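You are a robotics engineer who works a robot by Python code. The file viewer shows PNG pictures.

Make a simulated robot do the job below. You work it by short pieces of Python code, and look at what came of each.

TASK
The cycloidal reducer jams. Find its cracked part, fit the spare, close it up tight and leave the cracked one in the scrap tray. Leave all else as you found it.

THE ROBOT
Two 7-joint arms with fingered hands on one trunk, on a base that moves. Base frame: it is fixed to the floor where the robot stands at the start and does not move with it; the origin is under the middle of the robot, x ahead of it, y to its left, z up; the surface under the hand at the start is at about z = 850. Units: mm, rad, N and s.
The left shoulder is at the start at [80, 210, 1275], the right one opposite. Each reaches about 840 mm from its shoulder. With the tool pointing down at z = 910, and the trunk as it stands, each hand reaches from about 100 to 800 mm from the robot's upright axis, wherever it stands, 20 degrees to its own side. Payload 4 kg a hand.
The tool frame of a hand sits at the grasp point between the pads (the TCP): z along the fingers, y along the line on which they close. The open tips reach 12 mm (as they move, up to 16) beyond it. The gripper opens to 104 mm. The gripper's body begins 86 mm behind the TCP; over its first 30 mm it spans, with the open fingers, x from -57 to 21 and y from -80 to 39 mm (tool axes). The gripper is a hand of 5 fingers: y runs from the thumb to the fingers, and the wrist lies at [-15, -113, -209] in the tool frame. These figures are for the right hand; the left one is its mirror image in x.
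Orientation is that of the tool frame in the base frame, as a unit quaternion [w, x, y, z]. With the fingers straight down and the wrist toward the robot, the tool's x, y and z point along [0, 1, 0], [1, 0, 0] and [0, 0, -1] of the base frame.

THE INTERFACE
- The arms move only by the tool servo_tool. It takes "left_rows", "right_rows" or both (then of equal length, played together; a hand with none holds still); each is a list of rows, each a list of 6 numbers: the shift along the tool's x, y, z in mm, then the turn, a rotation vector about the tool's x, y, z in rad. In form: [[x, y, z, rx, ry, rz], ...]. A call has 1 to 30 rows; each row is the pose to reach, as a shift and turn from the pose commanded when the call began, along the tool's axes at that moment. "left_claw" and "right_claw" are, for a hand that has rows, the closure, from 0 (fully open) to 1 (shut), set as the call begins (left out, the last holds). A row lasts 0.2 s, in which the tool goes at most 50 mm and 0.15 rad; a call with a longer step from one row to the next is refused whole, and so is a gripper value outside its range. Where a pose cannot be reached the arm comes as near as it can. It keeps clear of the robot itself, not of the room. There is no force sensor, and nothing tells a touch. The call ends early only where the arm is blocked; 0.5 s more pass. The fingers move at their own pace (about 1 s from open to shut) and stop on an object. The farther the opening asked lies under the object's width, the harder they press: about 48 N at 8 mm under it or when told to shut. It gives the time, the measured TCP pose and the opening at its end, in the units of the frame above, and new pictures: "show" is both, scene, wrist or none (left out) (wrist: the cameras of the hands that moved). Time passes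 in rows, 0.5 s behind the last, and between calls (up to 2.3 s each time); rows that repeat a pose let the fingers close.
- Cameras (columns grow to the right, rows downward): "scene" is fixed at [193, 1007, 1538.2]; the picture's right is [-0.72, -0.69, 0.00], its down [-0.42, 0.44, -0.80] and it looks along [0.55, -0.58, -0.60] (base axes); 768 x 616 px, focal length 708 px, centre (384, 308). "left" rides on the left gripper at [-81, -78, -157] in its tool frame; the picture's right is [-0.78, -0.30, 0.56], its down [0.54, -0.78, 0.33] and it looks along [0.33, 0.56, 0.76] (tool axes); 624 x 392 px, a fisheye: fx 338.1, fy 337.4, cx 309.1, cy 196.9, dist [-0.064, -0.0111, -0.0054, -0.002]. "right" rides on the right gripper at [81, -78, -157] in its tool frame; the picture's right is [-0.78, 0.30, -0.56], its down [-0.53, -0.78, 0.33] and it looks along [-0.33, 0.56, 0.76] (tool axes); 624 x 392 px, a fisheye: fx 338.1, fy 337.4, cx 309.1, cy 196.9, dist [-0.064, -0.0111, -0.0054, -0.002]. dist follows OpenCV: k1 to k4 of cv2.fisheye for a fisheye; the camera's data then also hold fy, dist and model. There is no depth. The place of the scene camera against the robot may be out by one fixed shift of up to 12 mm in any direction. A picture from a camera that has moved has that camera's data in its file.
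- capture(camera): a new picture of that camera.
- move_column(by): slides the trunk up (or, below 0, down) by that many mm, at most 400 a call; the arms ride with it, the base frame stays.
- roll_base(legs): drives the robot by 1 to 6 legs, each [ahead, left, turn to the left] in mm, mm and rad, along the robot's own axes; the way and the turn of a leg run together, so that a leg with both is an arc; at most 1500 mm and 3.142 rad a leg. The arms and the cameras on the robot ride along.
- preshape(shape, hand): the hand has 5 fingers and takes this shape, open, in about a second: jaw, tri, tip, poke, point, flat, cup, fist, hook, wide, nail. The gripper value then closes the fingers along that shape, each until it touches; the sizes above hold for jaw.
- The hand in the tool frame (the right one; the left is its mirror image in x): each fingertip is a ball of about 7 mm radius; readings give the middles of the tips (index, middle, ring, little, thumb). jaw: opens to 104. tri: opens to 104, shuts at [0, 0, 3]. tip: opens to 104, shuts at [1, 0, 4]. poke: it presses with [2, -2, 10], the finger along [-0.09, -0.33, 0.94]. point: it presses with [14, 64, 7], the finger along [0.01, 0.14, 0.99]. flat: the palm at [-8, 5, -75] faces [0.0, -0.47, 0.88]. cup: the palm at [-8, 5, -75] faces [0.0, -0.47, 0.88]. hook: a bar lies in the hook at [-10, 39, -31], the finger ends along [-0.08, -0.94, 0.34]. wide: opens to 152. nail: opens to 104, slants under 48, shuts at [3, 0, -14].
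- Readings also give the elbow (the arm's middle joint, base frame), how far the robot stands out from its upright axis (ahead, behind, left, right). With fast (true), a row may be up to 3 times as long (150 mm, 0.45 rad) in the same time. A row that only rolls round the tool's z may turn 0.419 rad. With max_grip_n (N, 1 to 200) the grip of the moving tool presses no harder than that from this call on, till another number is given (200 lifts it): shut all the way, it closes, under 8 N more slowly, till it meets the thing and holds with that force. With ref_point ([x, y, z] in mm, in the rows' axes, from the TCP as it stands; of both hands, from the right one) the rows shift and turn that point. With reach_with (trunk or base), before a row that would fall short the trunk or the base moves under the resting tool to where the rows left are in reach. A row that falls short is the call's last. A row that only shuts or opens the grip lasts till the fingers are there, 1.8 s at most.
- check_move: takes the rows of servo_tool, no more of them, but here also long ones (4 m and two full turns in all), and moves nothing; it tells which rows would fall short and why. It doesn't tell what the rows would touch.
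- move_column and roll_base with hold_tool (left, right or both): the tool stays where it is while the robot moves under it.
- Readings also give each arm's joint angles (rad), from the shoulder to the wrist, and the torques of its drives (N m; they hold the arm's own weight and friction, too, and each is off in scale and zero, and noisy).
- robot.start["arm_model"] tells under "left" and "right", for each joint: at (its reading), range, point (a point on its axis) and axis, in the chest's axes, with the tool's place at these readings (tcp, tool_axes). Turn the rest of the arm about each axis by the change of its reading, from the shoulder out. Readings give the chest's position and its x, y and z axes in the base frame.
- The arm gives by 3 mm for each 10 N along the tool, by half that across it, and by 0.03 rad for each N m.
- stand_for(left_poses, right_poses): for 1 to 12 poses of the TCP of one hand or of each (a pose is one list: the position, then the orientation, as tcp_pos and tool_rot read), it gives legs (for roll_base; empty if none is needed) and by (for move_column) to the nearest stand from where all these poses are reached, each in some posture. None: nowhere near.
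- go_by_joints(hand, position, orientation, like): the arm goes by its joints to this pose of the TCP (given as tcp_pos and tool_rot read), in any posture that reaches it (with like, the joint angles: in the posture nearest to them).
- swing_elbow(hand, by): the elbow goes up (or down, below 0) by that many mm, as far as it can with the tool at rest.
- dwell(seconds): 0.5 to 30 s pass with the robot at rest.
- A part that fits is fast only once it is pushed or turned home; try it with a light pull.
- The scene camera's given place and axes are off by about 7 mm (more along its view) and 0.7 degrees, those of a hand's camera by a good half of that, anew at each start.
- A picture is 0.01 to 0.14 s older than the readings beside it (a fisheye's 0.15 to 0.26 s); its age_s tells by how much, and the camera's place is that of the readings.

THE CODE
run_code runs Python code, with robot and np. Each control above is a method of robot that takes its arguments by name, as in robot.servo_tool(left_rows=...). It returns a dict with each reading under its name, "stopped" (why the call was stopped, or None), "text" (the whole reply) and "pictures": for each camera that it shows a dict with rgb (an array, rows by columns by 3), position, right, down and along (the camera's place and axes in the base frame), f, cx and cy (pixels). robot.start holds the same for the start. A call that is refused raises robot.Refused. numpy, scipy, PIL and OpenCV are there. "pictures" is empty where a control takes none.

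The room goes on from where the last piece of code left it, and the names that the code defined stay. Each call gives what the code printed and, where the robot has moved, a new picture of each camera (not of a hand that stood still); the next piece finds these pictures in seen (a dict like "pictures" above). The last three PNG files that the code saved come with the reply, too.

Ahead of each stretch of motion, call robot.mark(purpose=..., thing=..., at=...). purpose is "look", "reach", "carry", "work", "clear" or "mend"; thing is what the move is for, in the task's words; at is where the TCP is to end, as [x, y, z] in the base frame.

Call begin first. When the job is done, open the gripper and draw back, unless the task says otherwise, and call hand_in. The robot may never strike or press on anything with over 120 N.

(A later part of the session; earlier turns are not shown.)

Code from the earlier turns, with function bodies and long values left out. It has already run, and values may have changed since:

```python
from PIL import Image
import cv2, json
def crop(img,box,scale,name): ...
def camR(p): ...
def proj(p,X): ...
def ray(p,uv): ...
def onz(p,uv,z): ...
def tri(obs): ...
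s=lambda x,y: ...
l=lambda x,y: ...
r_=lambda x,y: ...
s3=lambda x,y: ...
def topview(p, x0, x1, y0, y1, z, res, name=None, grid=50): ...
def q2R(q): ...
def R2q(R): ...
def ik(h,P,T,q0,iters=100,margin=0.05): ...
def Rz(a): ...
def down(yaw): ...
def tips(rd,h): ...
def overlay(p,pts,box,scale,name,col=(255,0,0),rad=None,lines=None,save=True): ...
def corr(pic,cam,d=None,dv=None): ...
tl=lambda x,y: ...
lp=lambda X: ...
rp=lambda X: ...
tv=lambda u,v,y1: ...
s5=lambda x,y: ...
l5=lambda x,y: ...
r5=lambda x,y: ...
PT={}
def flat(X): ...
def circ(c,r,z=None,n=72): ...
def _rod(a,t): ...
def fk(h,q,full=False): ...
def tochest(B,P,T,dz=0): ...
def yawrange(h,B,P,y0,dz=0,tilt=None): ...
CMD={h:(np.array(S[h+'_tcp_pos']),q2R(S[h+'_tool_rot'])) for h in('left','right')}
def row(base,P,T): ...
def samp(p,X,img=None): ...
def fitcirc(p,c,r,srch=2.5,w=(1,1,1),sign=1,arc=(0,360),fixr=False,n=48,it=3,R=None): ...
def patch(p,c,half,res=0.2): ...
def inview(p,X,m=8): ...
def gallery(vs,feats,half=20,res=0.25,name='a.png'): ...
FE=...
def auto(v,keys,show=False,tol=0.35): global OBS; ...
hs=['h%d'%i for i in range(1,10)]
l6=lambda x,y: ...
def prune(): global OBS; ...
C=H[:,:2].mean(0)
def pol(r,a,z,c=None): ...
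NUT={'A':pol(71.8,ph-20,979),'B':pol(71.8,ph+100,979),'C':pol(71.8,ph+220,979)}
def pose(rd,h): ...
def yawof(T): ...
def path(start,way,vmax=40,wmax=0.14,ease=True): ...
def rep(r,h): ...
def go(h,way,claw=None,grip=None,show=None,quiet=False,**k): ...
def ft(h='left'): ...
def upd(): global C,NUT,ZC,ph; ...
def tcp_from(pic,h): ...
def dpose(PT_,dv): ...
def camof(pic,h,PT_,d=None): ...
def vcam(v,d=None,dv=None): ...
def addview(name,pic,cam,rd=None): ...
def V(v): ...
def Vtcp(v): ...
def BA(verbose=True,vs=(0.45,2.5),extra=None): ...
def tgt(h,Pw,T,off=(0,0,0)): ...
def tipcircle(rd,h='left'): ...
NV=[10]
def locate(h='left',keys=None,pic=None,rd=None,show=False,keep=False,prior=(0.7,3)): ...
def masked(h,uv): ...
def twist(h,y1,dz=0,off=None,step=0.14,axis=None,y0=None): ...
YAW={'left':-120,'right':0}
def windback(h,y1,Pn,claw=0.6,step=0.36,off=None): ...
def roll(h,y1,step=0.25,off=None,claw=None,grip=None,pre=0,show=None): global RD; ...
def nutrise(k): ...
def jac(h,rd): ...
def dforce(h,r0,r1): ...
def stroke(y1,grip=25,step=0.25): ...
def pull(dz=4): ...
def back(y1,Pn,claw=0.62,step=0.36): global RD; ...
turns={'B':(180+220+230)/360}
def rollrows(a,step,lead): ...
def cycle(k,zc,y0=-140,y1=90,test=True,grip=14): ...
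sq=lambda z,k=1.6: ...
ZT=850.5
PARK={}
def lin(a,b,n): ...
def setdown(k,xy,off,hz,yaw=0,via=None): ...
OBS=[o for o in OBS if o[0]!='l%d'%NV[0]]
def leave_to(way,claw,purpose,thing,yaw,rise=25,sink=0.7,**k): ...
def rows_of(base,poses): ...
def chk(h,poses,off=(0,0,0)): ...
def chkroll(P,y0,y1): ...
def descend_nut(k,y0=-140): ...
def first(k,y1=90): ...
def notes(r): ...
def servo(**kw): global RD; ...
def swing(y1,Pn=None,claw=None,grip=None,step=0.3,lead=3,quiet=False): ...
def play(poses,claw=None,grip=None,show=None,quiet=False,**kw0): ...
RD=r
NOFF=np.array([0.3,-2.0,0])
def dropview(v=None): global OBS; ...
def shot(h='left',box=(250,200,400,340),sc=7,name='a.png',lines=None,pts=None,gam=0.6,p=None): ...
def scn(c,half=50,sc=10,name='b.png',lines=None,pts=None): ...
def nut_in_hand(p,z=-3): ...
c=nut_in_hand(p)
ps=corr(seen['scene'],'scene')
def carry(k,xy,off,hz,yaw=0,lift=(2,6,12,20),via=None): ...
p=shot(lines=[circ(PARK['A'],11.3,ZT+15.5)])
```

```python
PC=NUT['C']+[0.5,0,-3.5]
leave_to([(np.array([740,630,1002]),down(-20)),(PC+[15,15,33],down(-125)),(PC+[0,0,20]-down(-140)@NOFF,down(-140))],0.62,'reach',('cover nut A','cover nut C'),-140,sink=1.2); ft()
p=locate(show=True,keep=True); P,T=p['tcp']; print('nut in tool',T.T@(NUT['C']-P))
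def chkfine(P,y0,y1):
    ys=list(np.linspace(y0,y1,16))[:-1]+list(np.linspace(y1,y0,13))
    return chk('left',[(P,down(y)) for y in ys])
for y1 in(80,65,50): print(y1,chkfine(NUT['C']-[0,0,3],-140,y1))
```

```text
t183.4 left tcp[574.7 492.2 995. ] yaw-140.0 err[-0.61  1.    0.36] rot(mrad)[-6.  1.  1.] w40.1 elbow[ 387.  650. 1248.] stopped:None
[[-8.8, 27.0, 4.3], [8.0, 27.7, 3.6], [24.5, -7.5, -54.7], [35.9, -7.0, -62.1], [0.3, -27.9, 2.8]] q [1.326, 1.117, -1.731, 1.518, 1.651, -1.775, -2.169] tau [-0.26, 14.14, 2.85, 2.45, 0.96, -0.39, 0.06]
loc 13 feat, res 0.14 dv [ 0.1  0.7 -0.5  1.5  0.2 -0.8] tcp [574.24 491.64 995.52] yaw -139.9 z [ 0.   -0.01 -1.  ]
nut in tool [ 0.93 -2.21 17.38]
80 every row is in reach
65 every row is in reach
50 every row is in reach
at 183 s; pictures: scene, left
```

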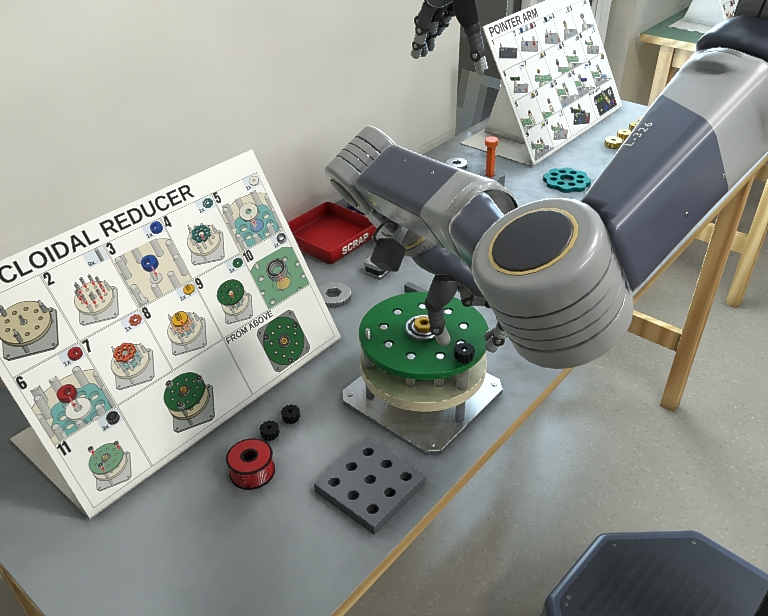

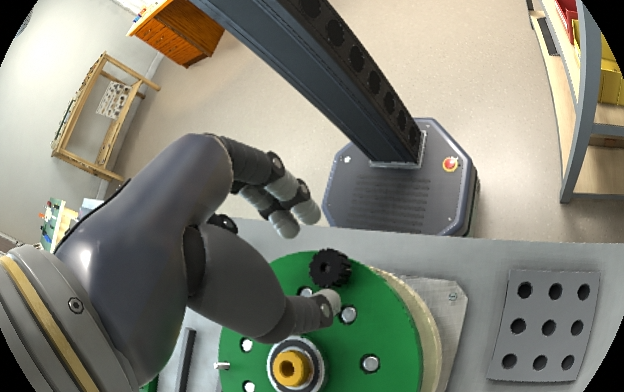

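```python
def descend_nut(k,y0=-140):
    Pn=NUT[k]+[0.5,0,-4.0]; T=down(y0)
    play({'left':path(CMD['left'],[(Pn-T@NOFF,T)],vmax=10)},quiet=True)
descend_nut('C')
robot.mark(purpose='work',thing='unscrew cover nut C',at=list(NUT['C']))
swing(70,claw=1.0,grip=25,step=0.25,lead=5); turns['C']=210/360; print(tipcircle(RD)); ft()
for i in range(2):
    cycle('C',NUT['C'][2]-4+turns['C'],y1=70,test=False); print(turns['C'],tipcircle(RD))
p=nutrise('C'); dropview()
```

```text
t189.4 left tcp[577.9 493.  975.7] yaw70.1 err[-0.1  -1.03  1.56] rot(mrad)[ 4. -1.  1.] w12.9 elbow[ 328.  617. 1192.] stopped:None
(array([-0.2 , -1.11]), np.float64(16.211520341812925))
[[-8.0, 13.1, 3.8], [8.6, 12.5, 2.8], [25.7, -4.4, -66.0], [36.9, -6.2, -70.7], [-1.1, -17.3, 3.1]] q [1.555, 0.881, -2.224, 2.101, 0.079, -1.784, 2.009] tau [-0.52, 7.49, 1.42, 3.86, 0.0, -0.11, 0.02]
t196.9 left tcp[577.2 494.5 975. ] yaw69.9 err[-0.8   0.47  0.28] rot(mrad)[-6.  3. -3.] w15.4 elbow[ 330.  621. 1198.] stopped:None
1.1666666666666667 (array([-0.22, -3.03]), np.float64(16.383407783154997))
t204.3 left tcp[580.6 494.8 976.7] yaw70.2 err[2.6  0.77 1.39] rot(mrad)[  0. -10.   3.] w13.3 elbow[ 327.  623. 1199.] stopped:None
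1.75 (array([ 3.17, -2.88]), np.float64(17.003572928856418))
loc 15 feat, res 0.44 dv [ 0.3 -1.2 -0.1  4.1  0.4 16.6] tcp [579.93 493.79 976.77] yaw 69.2 z [ 0.01 -0.   -1.  ]
nut in tool [ 2.62 -2.64 -1.4 ]
at 204 s; pictures: scene, left, b.png, a.png
```

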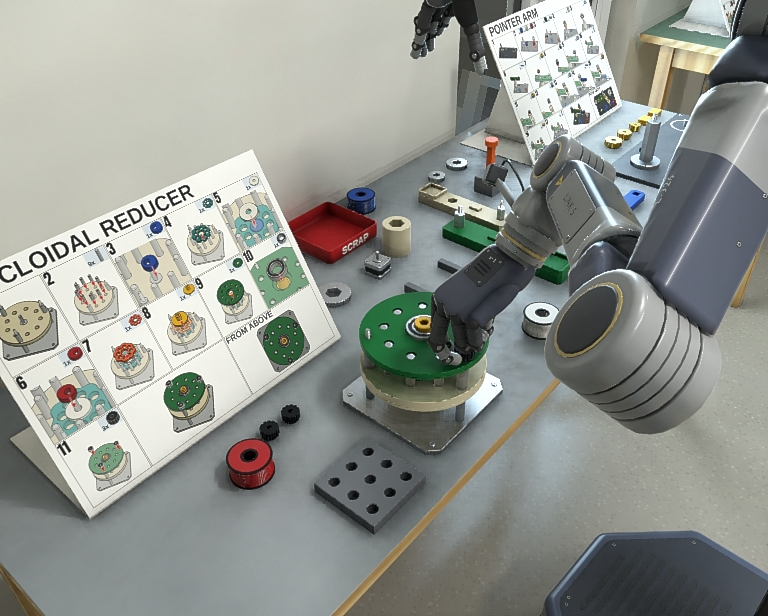

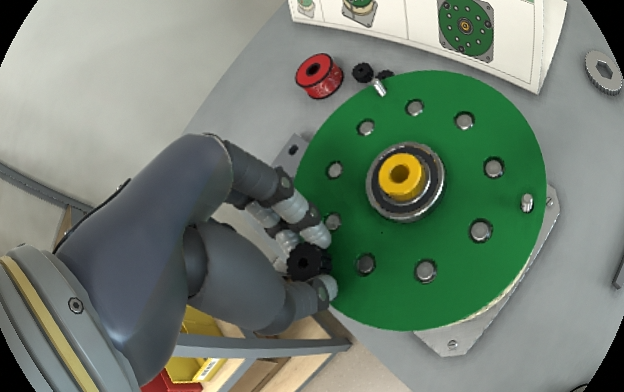

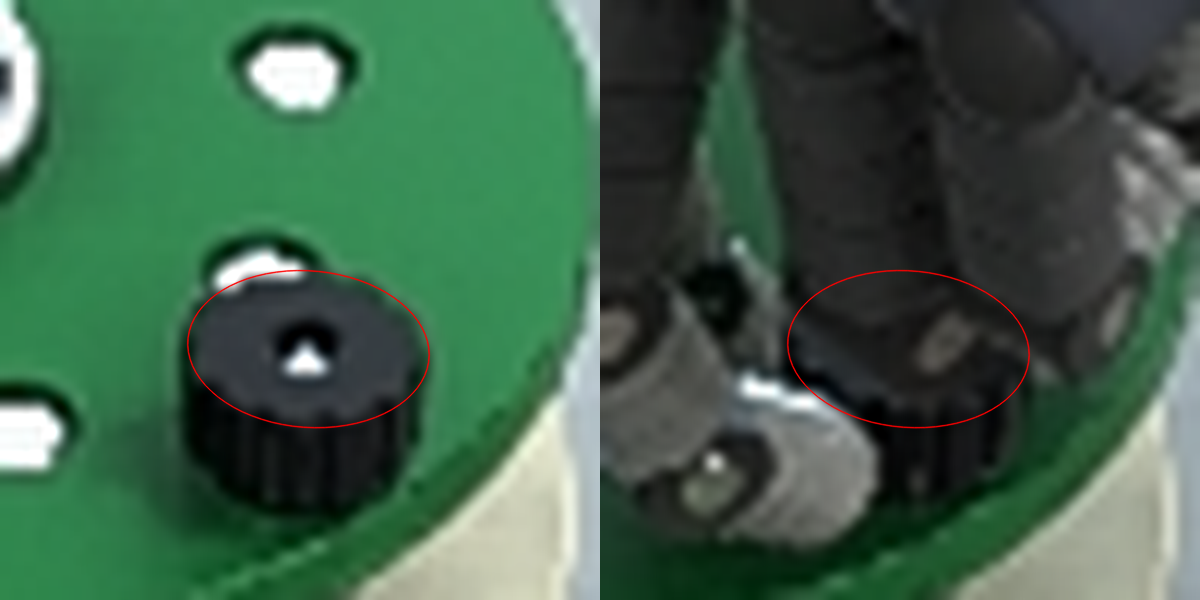

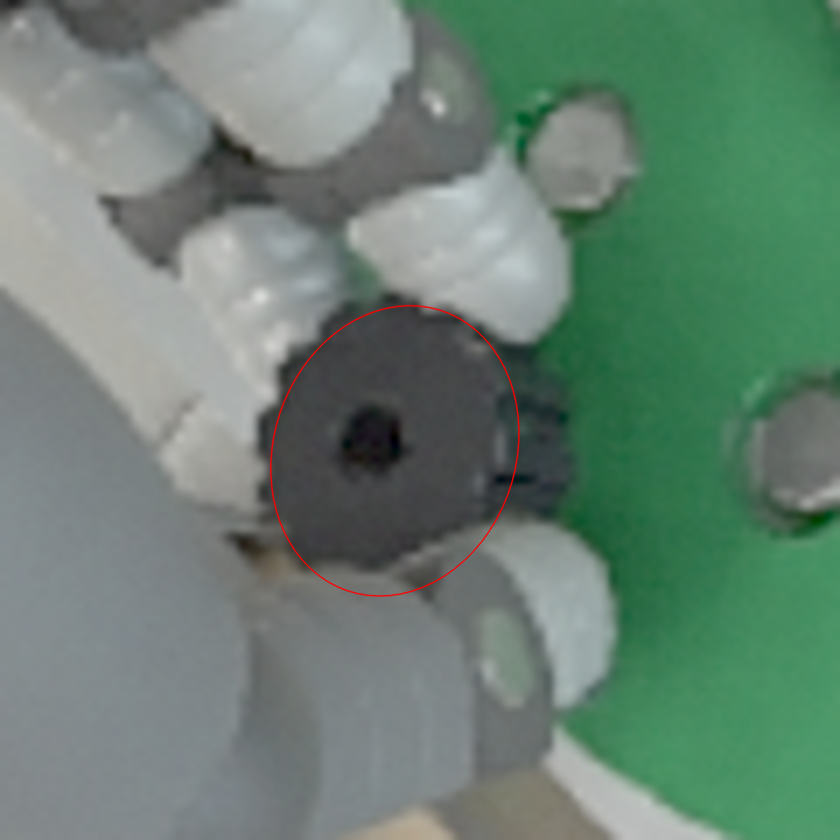

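```python
p=locate(show=True); print([ (k,(fitcirc(p,PT[k],FE[k][0],w=FE[k][1])[0]-PT[k])[:2].round(1)) for k in hs+['hub','redsp','gear']])
print(yawof(tcp_from(robot.capture(camera='left')['pictures']['left'],'left')[1]))
for i in range(5):
    d=cycle('C',NUT['C'][2]-4+min(4.5,turns['C']),y1=70,test=i==4); print(turns['C'],tipcircle(RD))
scn(NUT['C'],35,12,lines=[circ(NUT['C'],11.3)]); p=shot()
```

```text
loc 14 feat, res 0.34 dv [ 0.3 -1.1 -0.   2.7  0.7 17.4] tcp [579.96 493.87 976.7 ] yaw 69.2 z [ 0.01 -0.   -1.  ]
[('h1', array([ 0.1, -0. ])), ('h2', array([ 0. , -0.1])), ('h3', array([ 0.2, -0.2])), ('h4', array([ 0.3, -0.6])), ('h5', array([ 1. , -0.5])), ('h6', array([-0. ,  0.1])), ('h7', array([-0.3,  0.1])), ('h8', array([-0.3, -0.2])), ('h9', array([-0.1,  0. ])), ('hub', array([-0.1,  0.3])), ('redsp', array([0.2, 0.6])), ('gear', array([-0. , -0.3]))]
70.19039973140593
t211.5 left tcp[578.4 493.7 976.1] yaw70.1 err[ 0.4  -0.33  0.21] rot(mrad)[-4.  1.  1.] w14.7 elbow[ 335.  628. 1208.] stopped:None
2.3333333333333335 (array([ 1.75, -1.91]), np.float64(16.747780124109156))
t218.8 left tcp[578.5 493.7 977.3] yaw70.0 err[ 0.5  -0.33  0.83] rot(mrad)[-4.  1. -1.] w17.3 elbow[ 338.  630. 1210.] stopped:None
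2.916666666666667 (array([ 0.33, -2.58]), np.float64(16.781917999530258))
t226.5 left tcp[579.2 493.9 977.1] yaw70.2 err[ 1.2  -0.13  0.04] rot(mrad)[-1. -8.  3.] w14.5 elbow[ 339.  630. 1208.] stopped:None
3.5000000000000004 (array([ 2.31, -2.75]), np.float64(16.80803812708615))
t233.9 left tcp[578.2 493.1 978.4] yaw70.0 err[ 0.2  -0.93  0.76] rot(mrad)[-5. -3. -1.] w16.3 elbow[ 345.  635. 1212.] stopped:None
4.083333333333334 (array([ 2.19, -1.89]), np.float64(16.54195223781562))
t241.2 left tcp[580.  494.1 979.9] yaw70.1 err[2.   0.07 1.68] rot(mrad)[ 1. -6.  1.] w14.3 elbow[ 329.  623. 1206.] stopped:None
pull 5 moved [-0.4  0.4  1. ] force [-1.38  0.77 11.3 ]
4.666666666666667 (array([ 2.  , -2.41]), np.float64(16.83781945234244))
loc 16 feat, res 0.33 dv [ 0.1 -0.6  0.7 -1.6 -2.3  1.3] tcp [579.26 493.96 980.2 ] yaw 70.0 z [ 0.01  0.   -1.  ]
at 242 s; pictures: scene, left, b.png, a.png
```

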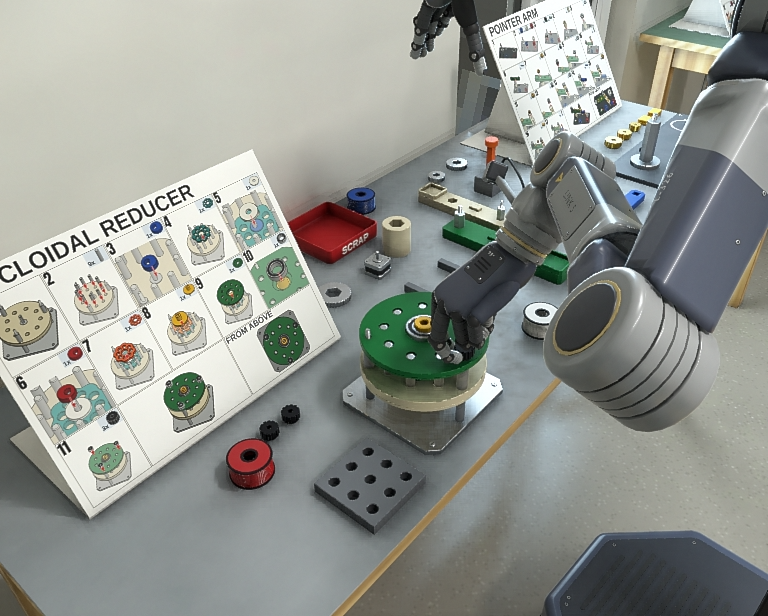

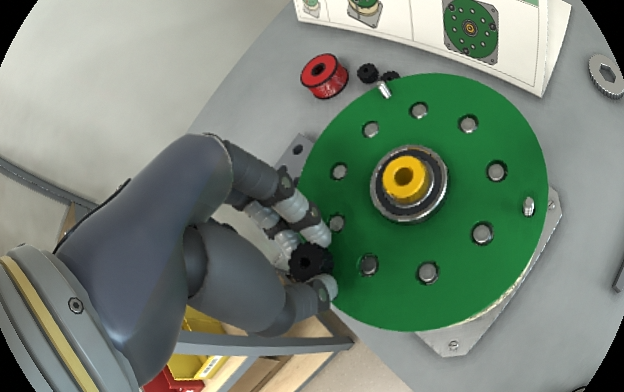

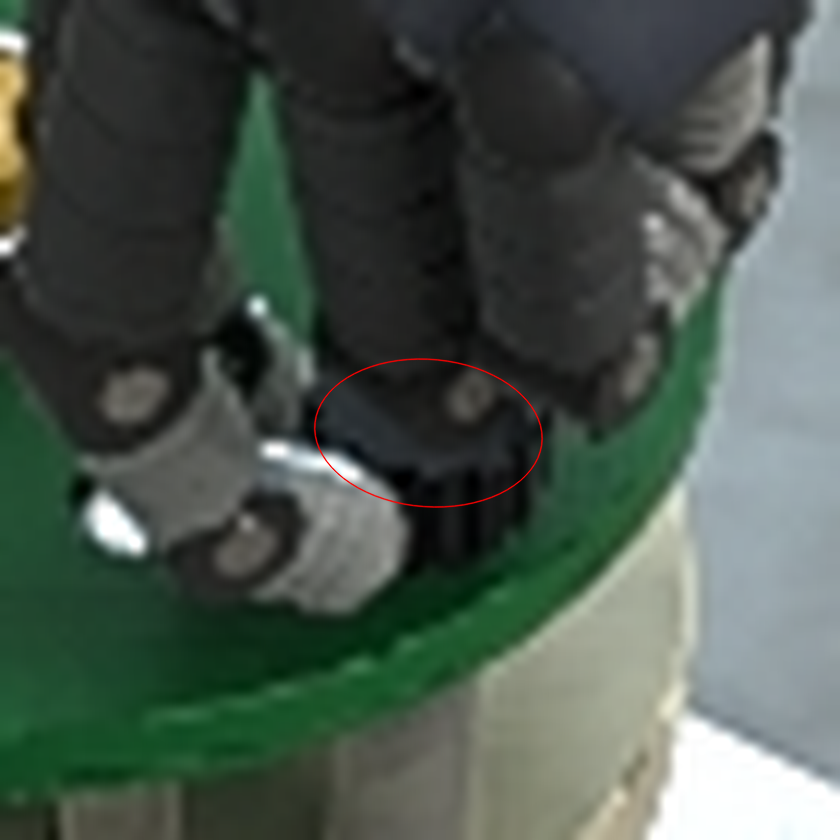

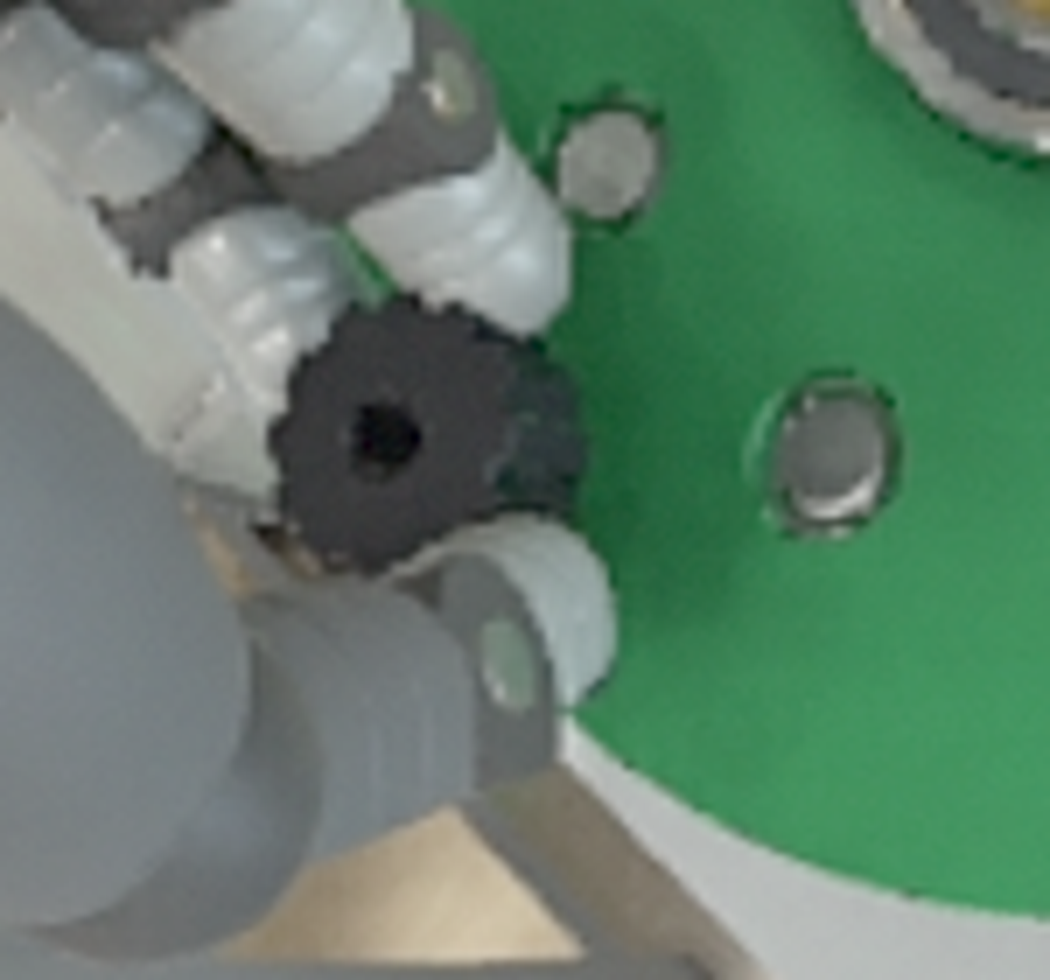

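```python
d=cycle('C',NUT['C'][2]+0.5,y1=30,test=True); print(turns['C'],tipcircle(RD))
p=shot(); print(nut_in_hand(p))
```

```text
t248.7 left tcp[578.7 491.7 979.8] yaw29.9 err[-0.22 -1.29  1.16] rot(mrad)[-4.  0. -2.] w12.6 elbow[ 305.  671. 1310.] stopped:None
pull 5 moved [-0.2  0.5  4.2] force [ 0.58 -0.45  3.8 ]
5.138888888888889 (array([ 2.88, -2.37]), np.float64(17.28968852406729))
loc 10 feat, res 0.23 dv [ 0.3 -0.6  0.5 -1.9  1.9  0.7] tcp [577.87 492.16 983.5 ] yaw 30.0 z [ 0.01 -0.   -1.  ]
[ 1.73 -1.03 -3.  ]
at 249 s; pictures: scene, left, a.png
```

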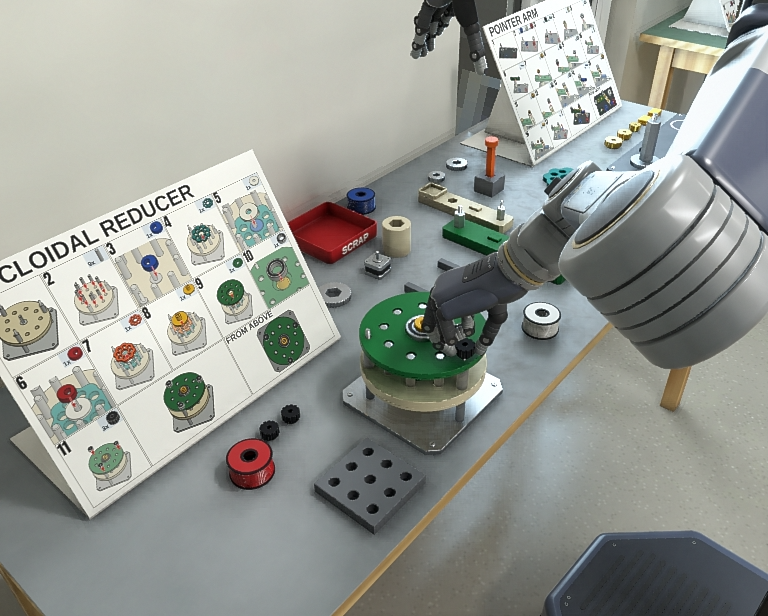

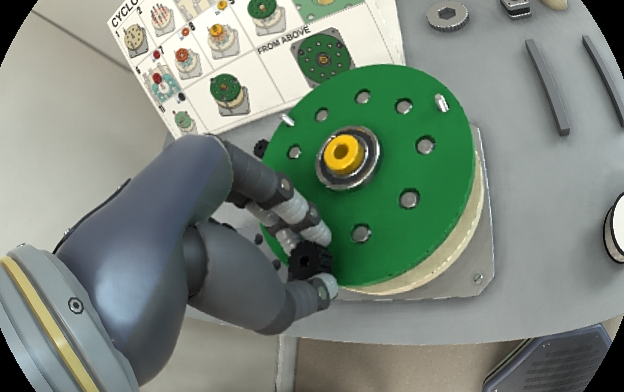

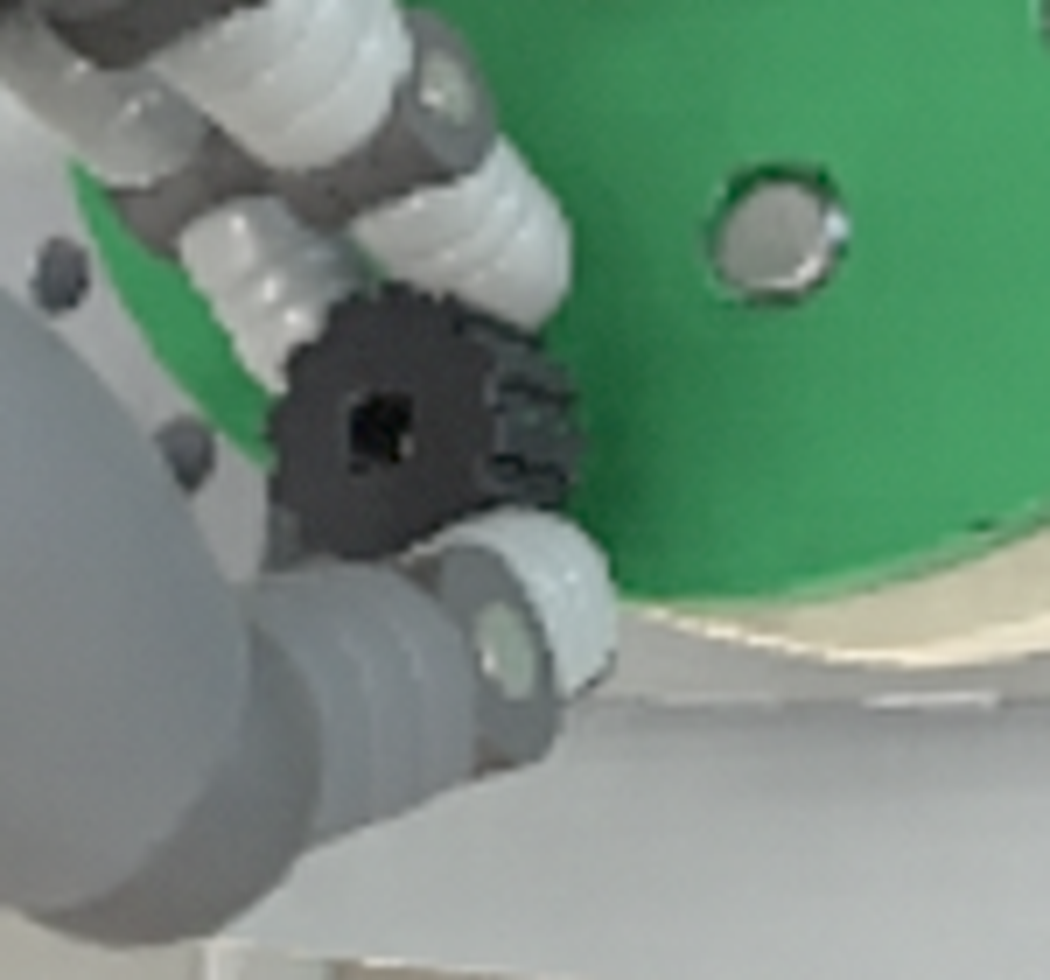

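```python
robot.mark(purpose='carry',thing='cover nut C to the table',at=[747,604,863])
carry('C',(747,604),nut_in_hand(p),12.0,yaw=-25,via=(738,603,1000)); ft()
p=shot(lines=[circ(PARK['C'],11.3,ZT+15.5)])
```

```text
t253.5 left tcp[746.3 601.5 862.4] yaw-25.0 err[-0.91 -0.5  -0.1 ] rot(mrad)[ 2.  1. -0.] w13.9 elbow[ 454.  648. 1305.] stopped:None
[[-8.8, 9.2, 3.4], [10.1, 11.8, 4.1], [26.0, -5.2, -66.5], [36.5, -6.1, -69.6], [-0.9, -19.8, 3.6]] q [1.124, 1.267, -2.417, 0.944, -0.138, 0.382, 1.501] tau [0.22, 20.88, 2.34, 0.09, 0.5, 0.03, 0.01]
loc 2 feat, res 0.11 dv [ 0.2 -1.5 -0.1 -2.4 -0.7  3.2] tcp [745.01 602.3  862.51] yaw -25.2 z [ 0.  0. -1.]
at 253 s; pictures: scene, left, a.png
```

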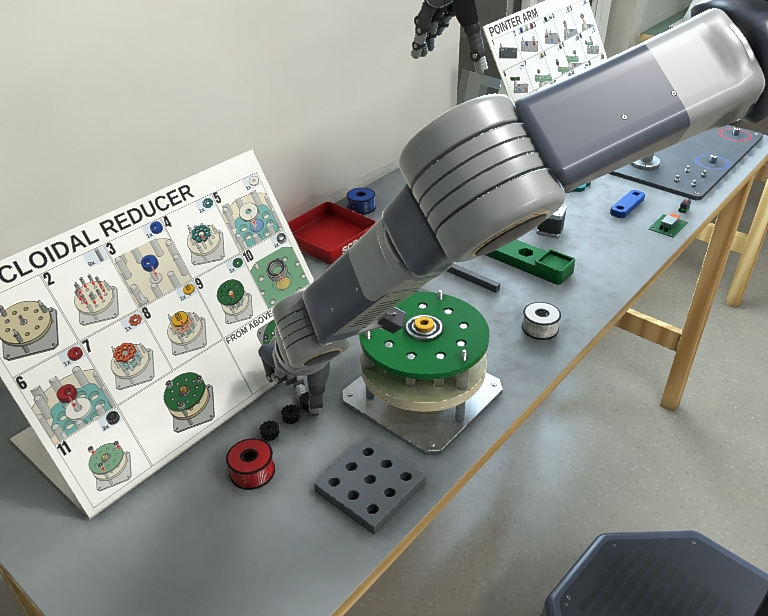

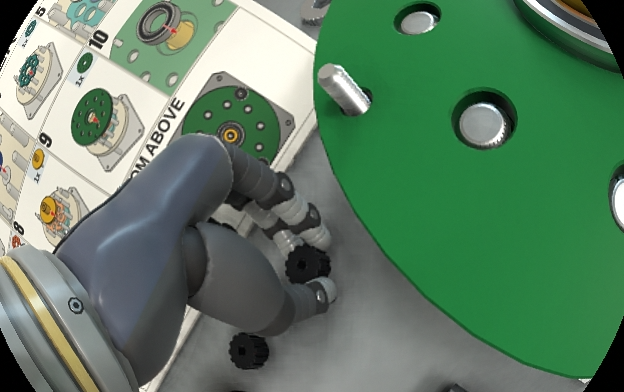

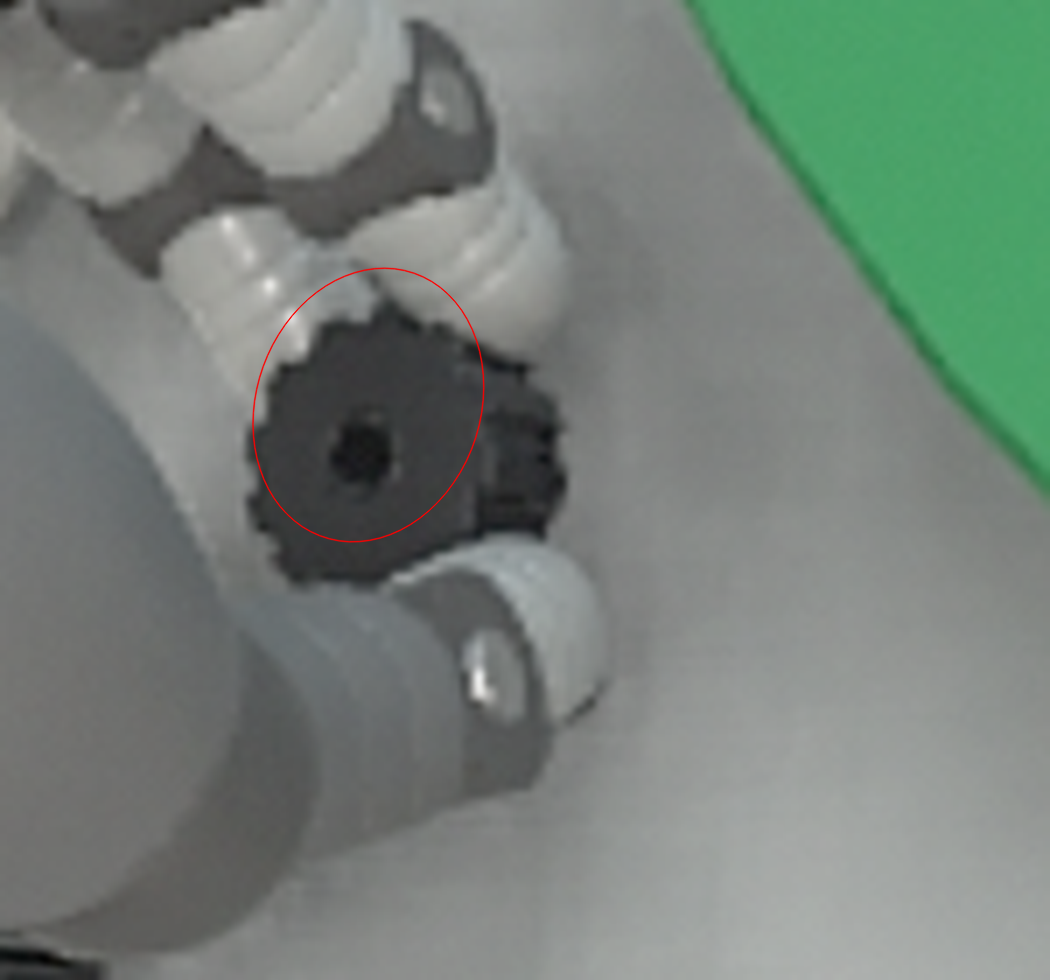

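```python
YB=-20; BOFF=np.array([0.3,-1.3,0])
PB=np.r_[C,ZC+11.0]
leave_to([(np.array([735,592,1003]),down(-24)),(PB+[8,8,28],down(YB)),(PB+[0,0,12]-down(YB)@BOFF,down(YB))],0.62,'reach',('cover nut C','bearing'),YB,sink=0.3)
play({'left':[(CMD['left'][0]-[0,0,z],CMD['left'][1]) for z in(1,2,3)]},claw=0.38); ft()
p=locate(show=True,keep=True); P,T=p['tcp']; print('axis in tool',T.T@(np.r_[C,ZC]-P))
for z in(966.5,967.3,968):
    for q in(V('s0'),V('l1'),V('l2'),V('l20'),p): print(z,[np.round(x,2) for x in fitcirc(q,np.r_[C,z],20.3,srch=2,w=(1,1,1),arc=(0,360))])
shot(p=p,box=(230,150,450,350),sc=5,lines=[circ(C,23.5,967.3),circ(C,23.5,ZC)]);
```

```text
t257.9 left tcp[648.8 483.2 985.3] yaw-20.1 err[-0.44 -0.57 -0.04] rot(mrad)[ 2.  4. -2.] w38.7 elbow[ 412.  666. 1430.] stopped:None
t258.6 left tcp[646.8 482.9 981.9] yaw-20.1 err[-2.44 -0.87 -0.44] rot(mrad)[ 2.  4. -2.] w63.1 elbow[ 412.  671. 1427.] stopped:None
[[-9.3, 38.7, 3.7], [8.8, 39.3, 3.5], [24.7, -7.2, -56.0], [35.8, -9.0, -62.4], [-0.1, -40.0, 3.1]] q [1.286, 1.681, -2.508, 1.897, -0.077, -0.201, 1.655] tau [0.03, 15.09, 2.47, 1.63, -0.14, -0.06, 0.01]
loc 9 feat, res 0.2 dv [ 1.7 -0.1 -0.8 -1.1 -1.1  0.6] tcp [647.31 484.5  982.65] yaw -20.1 z [-0.  0. -1.]
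axis in tool [ 0.28  0.82 20.31]
966.5 [array([650.35, 482.46, 966.5 ]), np.float64(20.25), np.float64(0.19)]
966.5 [array([648.35, 484.12, 966.5 ]), np.float64(20.5), np.float64(0.09)]
966.5 [array([648.12, 482.6 , 966.5 ]), np.float64(20.61), np.float64(0.14)]
966.5 [array([647.9 , 484.05, 966.5 ]), np.float64(20.69), np.float64(0.08)]
966.5 [array([648.28, 484.55, 966.5 ]), np.float64(21.12), np.float64(0.2)]
967.3 [array([649.7, 483.2, 967.3]), np.float64(20.22), np.float64(0.2)]
967.3 [array([648.16, 484.24, 967.3 ]), np.float64(20.44), np.float64(0.09)]
967.3 [array([648.18, 483.31, 967.3 ]), np.float64(20.53), np.float64(0.14)]
967.3 [array([648.04, 484.25, 967.3 ]), np.float64(20.6), np.float64(0.08)]
967.3 [array([647.81, 484.31, 967.3 ]), np.float64(21.01), np.float64(0.21)]
968 [array([649.14, 483.86, 968.  ]), np.float64(20.2), np.float64(0.2)]
968 [array([648.  , 484.35, 968.  ]), np.float64(20.4), np.float64(0.09)]
968 [array([648.21, 483.94, 968.  ]), np.float64(20.46), np.float64(0.14)]
968 [array([648.16, 484.42, 968.  ]), np.float64(20.52), np.float64(0.08)]
968 [array([647.39, 484.11, 968.  ]), np.float64(20.93), np.float64(0.21)]
at 259 s; pictures: scene, left, a.png
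```

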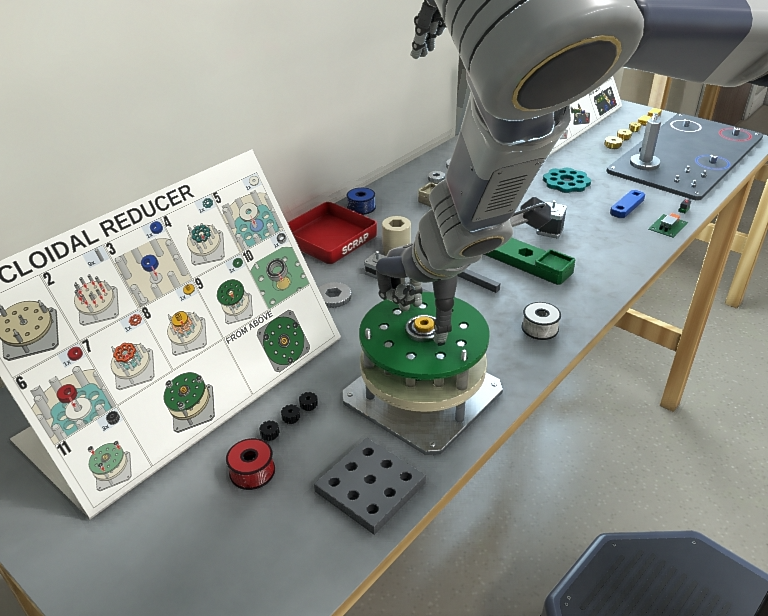

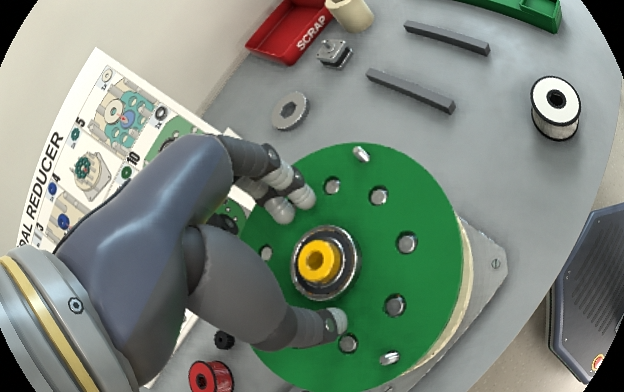

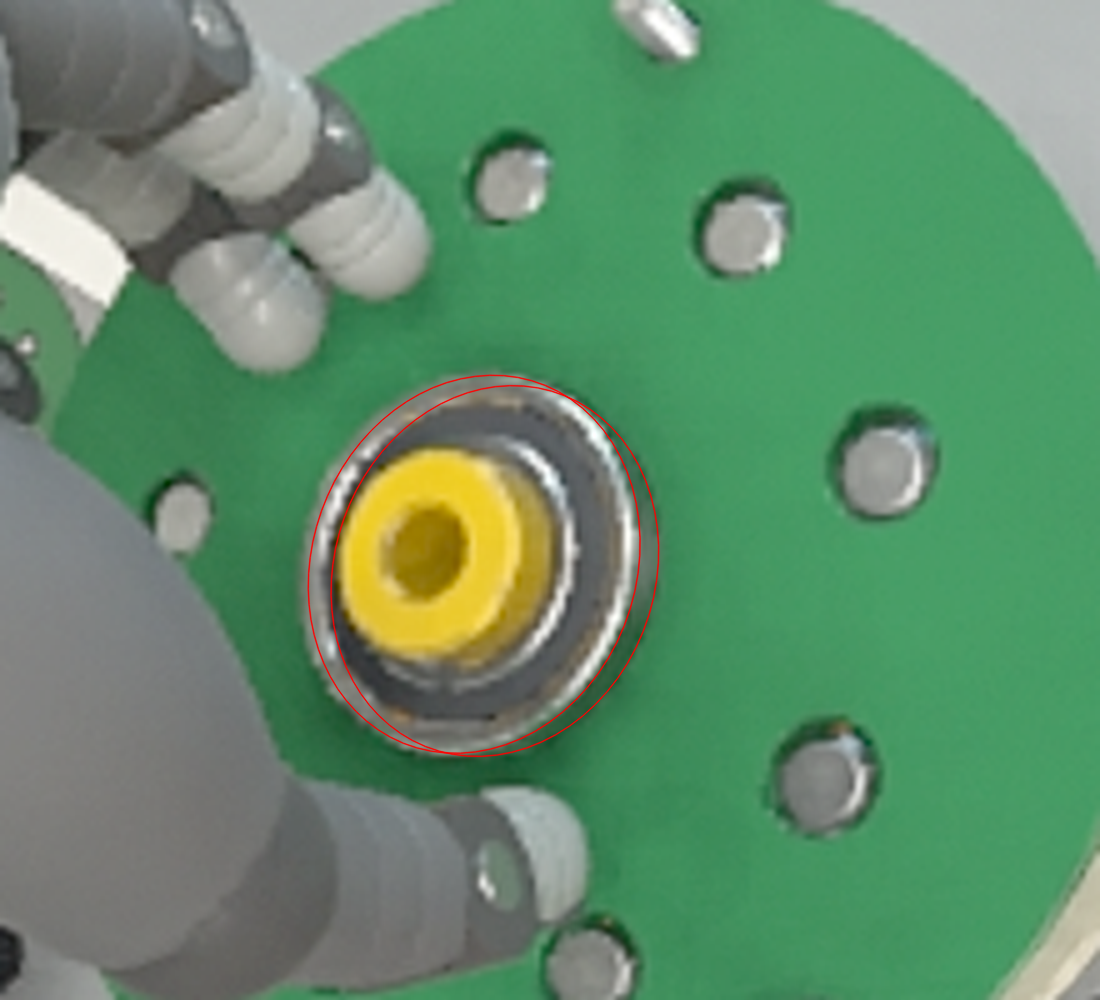

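```python
def nudge(h,p,Pw,off=(0,0,0),T=None):
    """command that brings the tool point off to Pw, given the located pose p"""
    P,Tm=p['tcp']; Pc,Tc=CMD[h]; off=np.array(off,float)
    if T is None: return (Pc+np.array(Pw,float)-(P+Tm@off),Tc)
    Tn=T@Tm.T@Tc
    return (Pc+(np.array(Pw,float)-T@off-P),Tn)
g=nudge('left',p,np.r_[C,ZC+10.8],BOFF)
play({'left':lin(CMD['left'],g,3)})
robot.mark(purpose='carry',thing='bearing (and cover) off the reducer',at=list(g[0]+[0,0,8]))
r0=play({'left':[g]},claw=1.0,grip=22); ft(); print(tipcircle(r0))
r1=play({'left':[(g[0]+[0,0,z],g[1]) for z in(1.5,3.5,6,8)]}); ft(); print(dforce('left',r0,r1))
p=shot(box=(230,150,450,350),sc=5,lines=[circ(C,23.5,968.5),circ(C,82,ZC)]); scn(np.r_[C,ZC-10],80,7,lines=[circ(C,82,ZC),circ(C,23.5,968.5)]);
```

```text
t259.4 left tcp[648.6 483.  975.7] yaw-20.1 err[-2.56 -0.04  2.88] rot(mrad)[ 1. -2. -2.] w63.4 elbow[ 412.  669. 1418.] stopped:None
t260.1 left tcp[648.4 481.7 974.8] yaw-20.1 err[-2.76 -1.34  1.98] rot(mrad)[ 0.  0. -2.] w52.4 elbow[ 414.  670. 1419.] stopped:None
[[-9.0, 30.3, 3.8], [8.5, 32.1, 2.4], [24.7, -7.2, -56.0], [35.8, -9.0, -62.4], [0.0, -36.0, 3.1]] q [1.281, 1.649, -2.512, 1.88, -0.084, -0.209, 1.646] tau [-0.62, 14.85, 1.68, 1.32, 0.05, 0.08, 0.09]
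(array([ 3.15, -1.81]), np.float64(34.33225665950352))
t261.4 left tcp[649.5 482.7 981. ] yaw-20.0 err[-1.66 -0.34  0.18] rot(mrad)[ 0.  3. -1.] w29.5 elbow[ 413.  666. 1426.] stopped:None
[[-7.7, 18.6, 3.9], [9.1, 19.8, 3.0], [24.8, -7.3, -58.0], [35.4, -8.3, -64.2], [0.4, -20.0, 2.0]] q [1.278, 1.674, -2.508, 1.89, -0.07, -0.204, 1.651] tau [0.33, 16.19, 2.53, 1.91, -0.12, -0.07, -0.01]
[-2.23  1.62  7.27]
loc 9 feat, res 0.23 dv [ 0.  -0.7  0.7  0.   0.4  1.7] tcp [648.87 482.96 980.3 ] yaw -20.1 z [-0.  0. -1.]
at 262 s; pictures: scene, left, a.png, b.png
```

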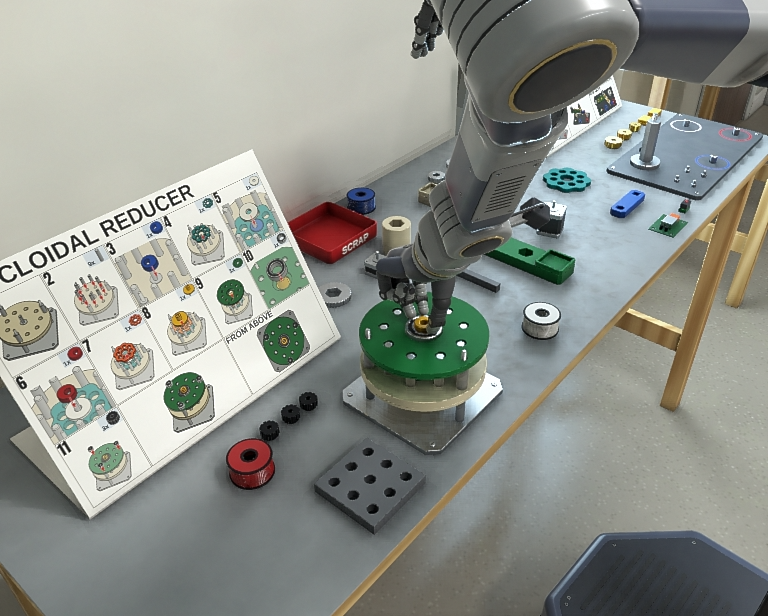

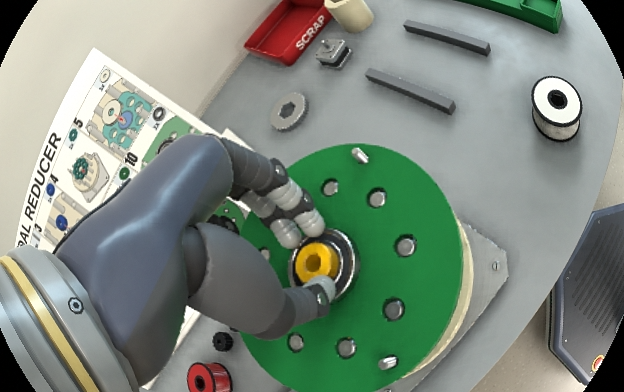

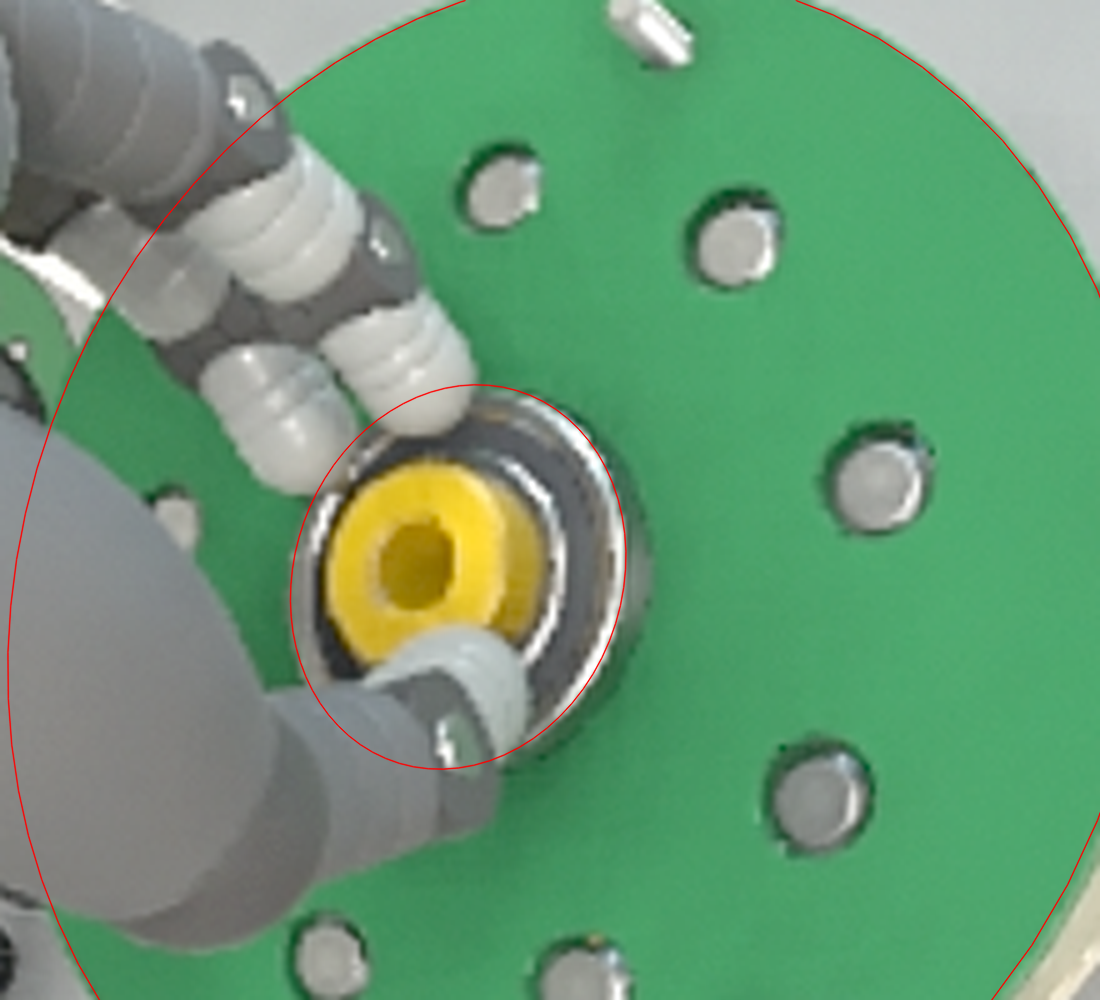

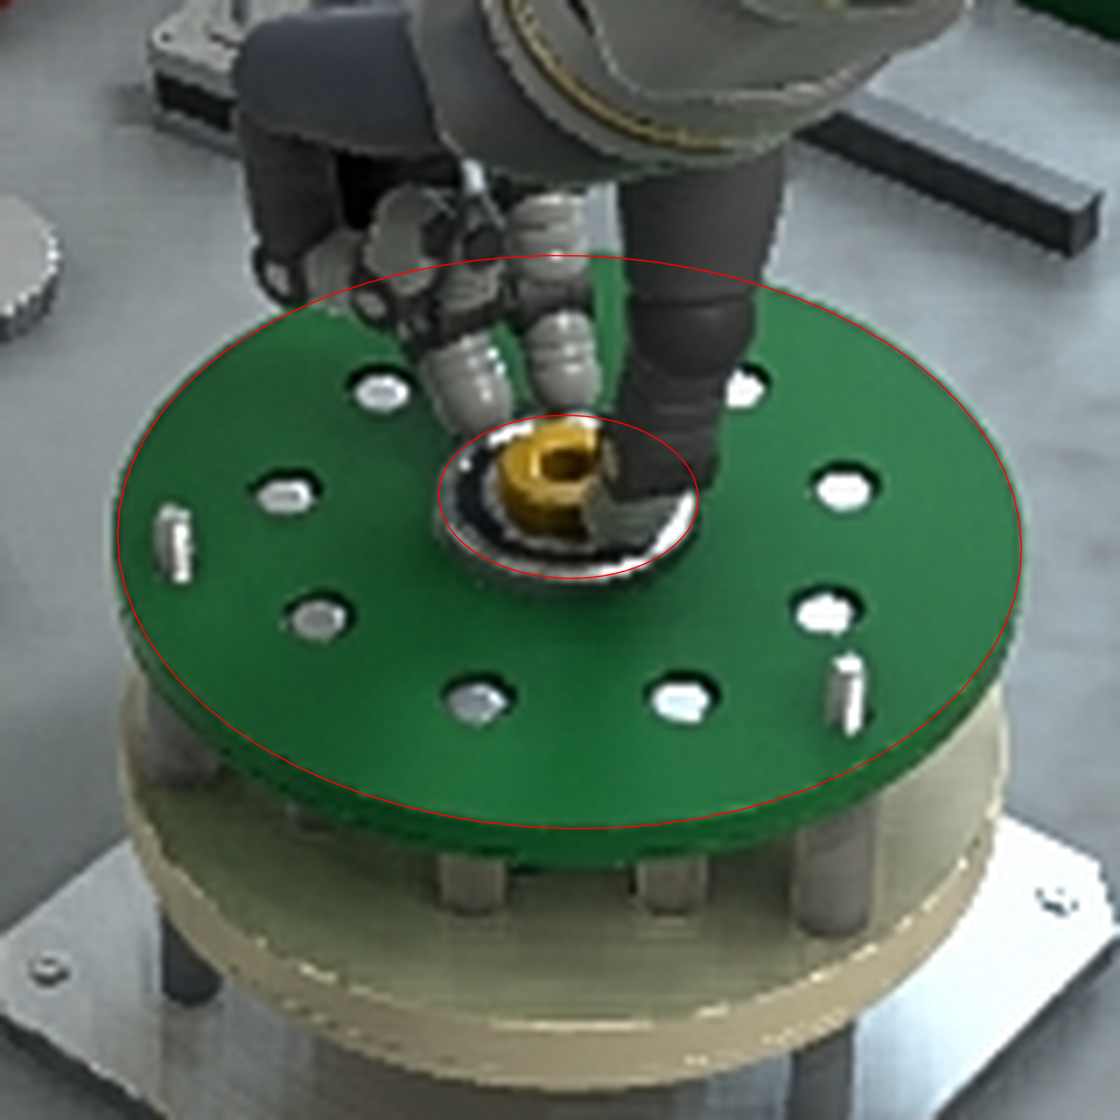

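```python
def seg(a,b,r0,r1,n): return [(*(np.array(a,float)+(np.array(b,float)-a)*f),r0+(r1-r0)*f) for f in np.linspace(0,1,n)]
def handmodel(h,w=40,tipsel=None):
    y=w/2+7
    M=[(15,-113,-209,52),(15,-90,-179,40),(15,-72,-153,39),(15,-58,-135,38),(-81,-80,-160,24),(-50,-80,-160,16),(-65,-100,-185,16)]
    for x in(-5,15,38): M+=seg((x*0.7+4,-35,-118),(x,22,-92),24,16,4)
    M+=seg((0,-40,-105),(0,-y-18,-50),19,13,4)+seg((0,-y-18,-50),(0,-y-10,-20),12,11,3)+seg((0,-y-10,-20),(0,-y-1,3),10,9.5,3)
    M+=seg((-9,28,-86),(-4,y+22,-42),12,10,4)+seg((-4,y+22,-42),(-1,y+12,-16),10,9,3)+seg((-1,y+12,-16),(-1,y,3.5),8,7,3)
    for x in(11,28,45): M+=seg((x,28,-86),(x,32,-42),11,10,3)+seg((x,32,-42),(x-3,8,-40),10,9,2)+seg((x-3,8,-40),(x-5,-7,-58),8,8,2)
    M=np.array(M)
    if h=='right': M[:,0]*=-1
    return M
def drawhand(p,h,P,T,w,box,sc,name):
    M=handmodel(h,w); im=overlay(p,None,box,sc,'',save=False)
    for m in M:
        X=P+T@m[:3]; uv=(proj(p,X)[0]-box[:2])*sc
        cv2.circle(im,tuple(int(a) for a in uv),int(m[3]*p['f']/((X-p['position'])@p['along'])*sc),(255,0,0),1)
    Image.fromarray(im).save(name)
drawhand(V('s2'),'left',*Vtcp('l2'),42,(190,100,440,340),5,'a.png')
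drawhand(corr(seen['scene'],'scene'),'left',*p['tcp'],28,(360,130,600,360),5,'b.png')
drawhand(V('s1'),'left',*Vtcp('l1'),104,(240,30,500,320),4,'c.png')
```

```text
at 262 s; pictures: a.png, b.png, c.png
```

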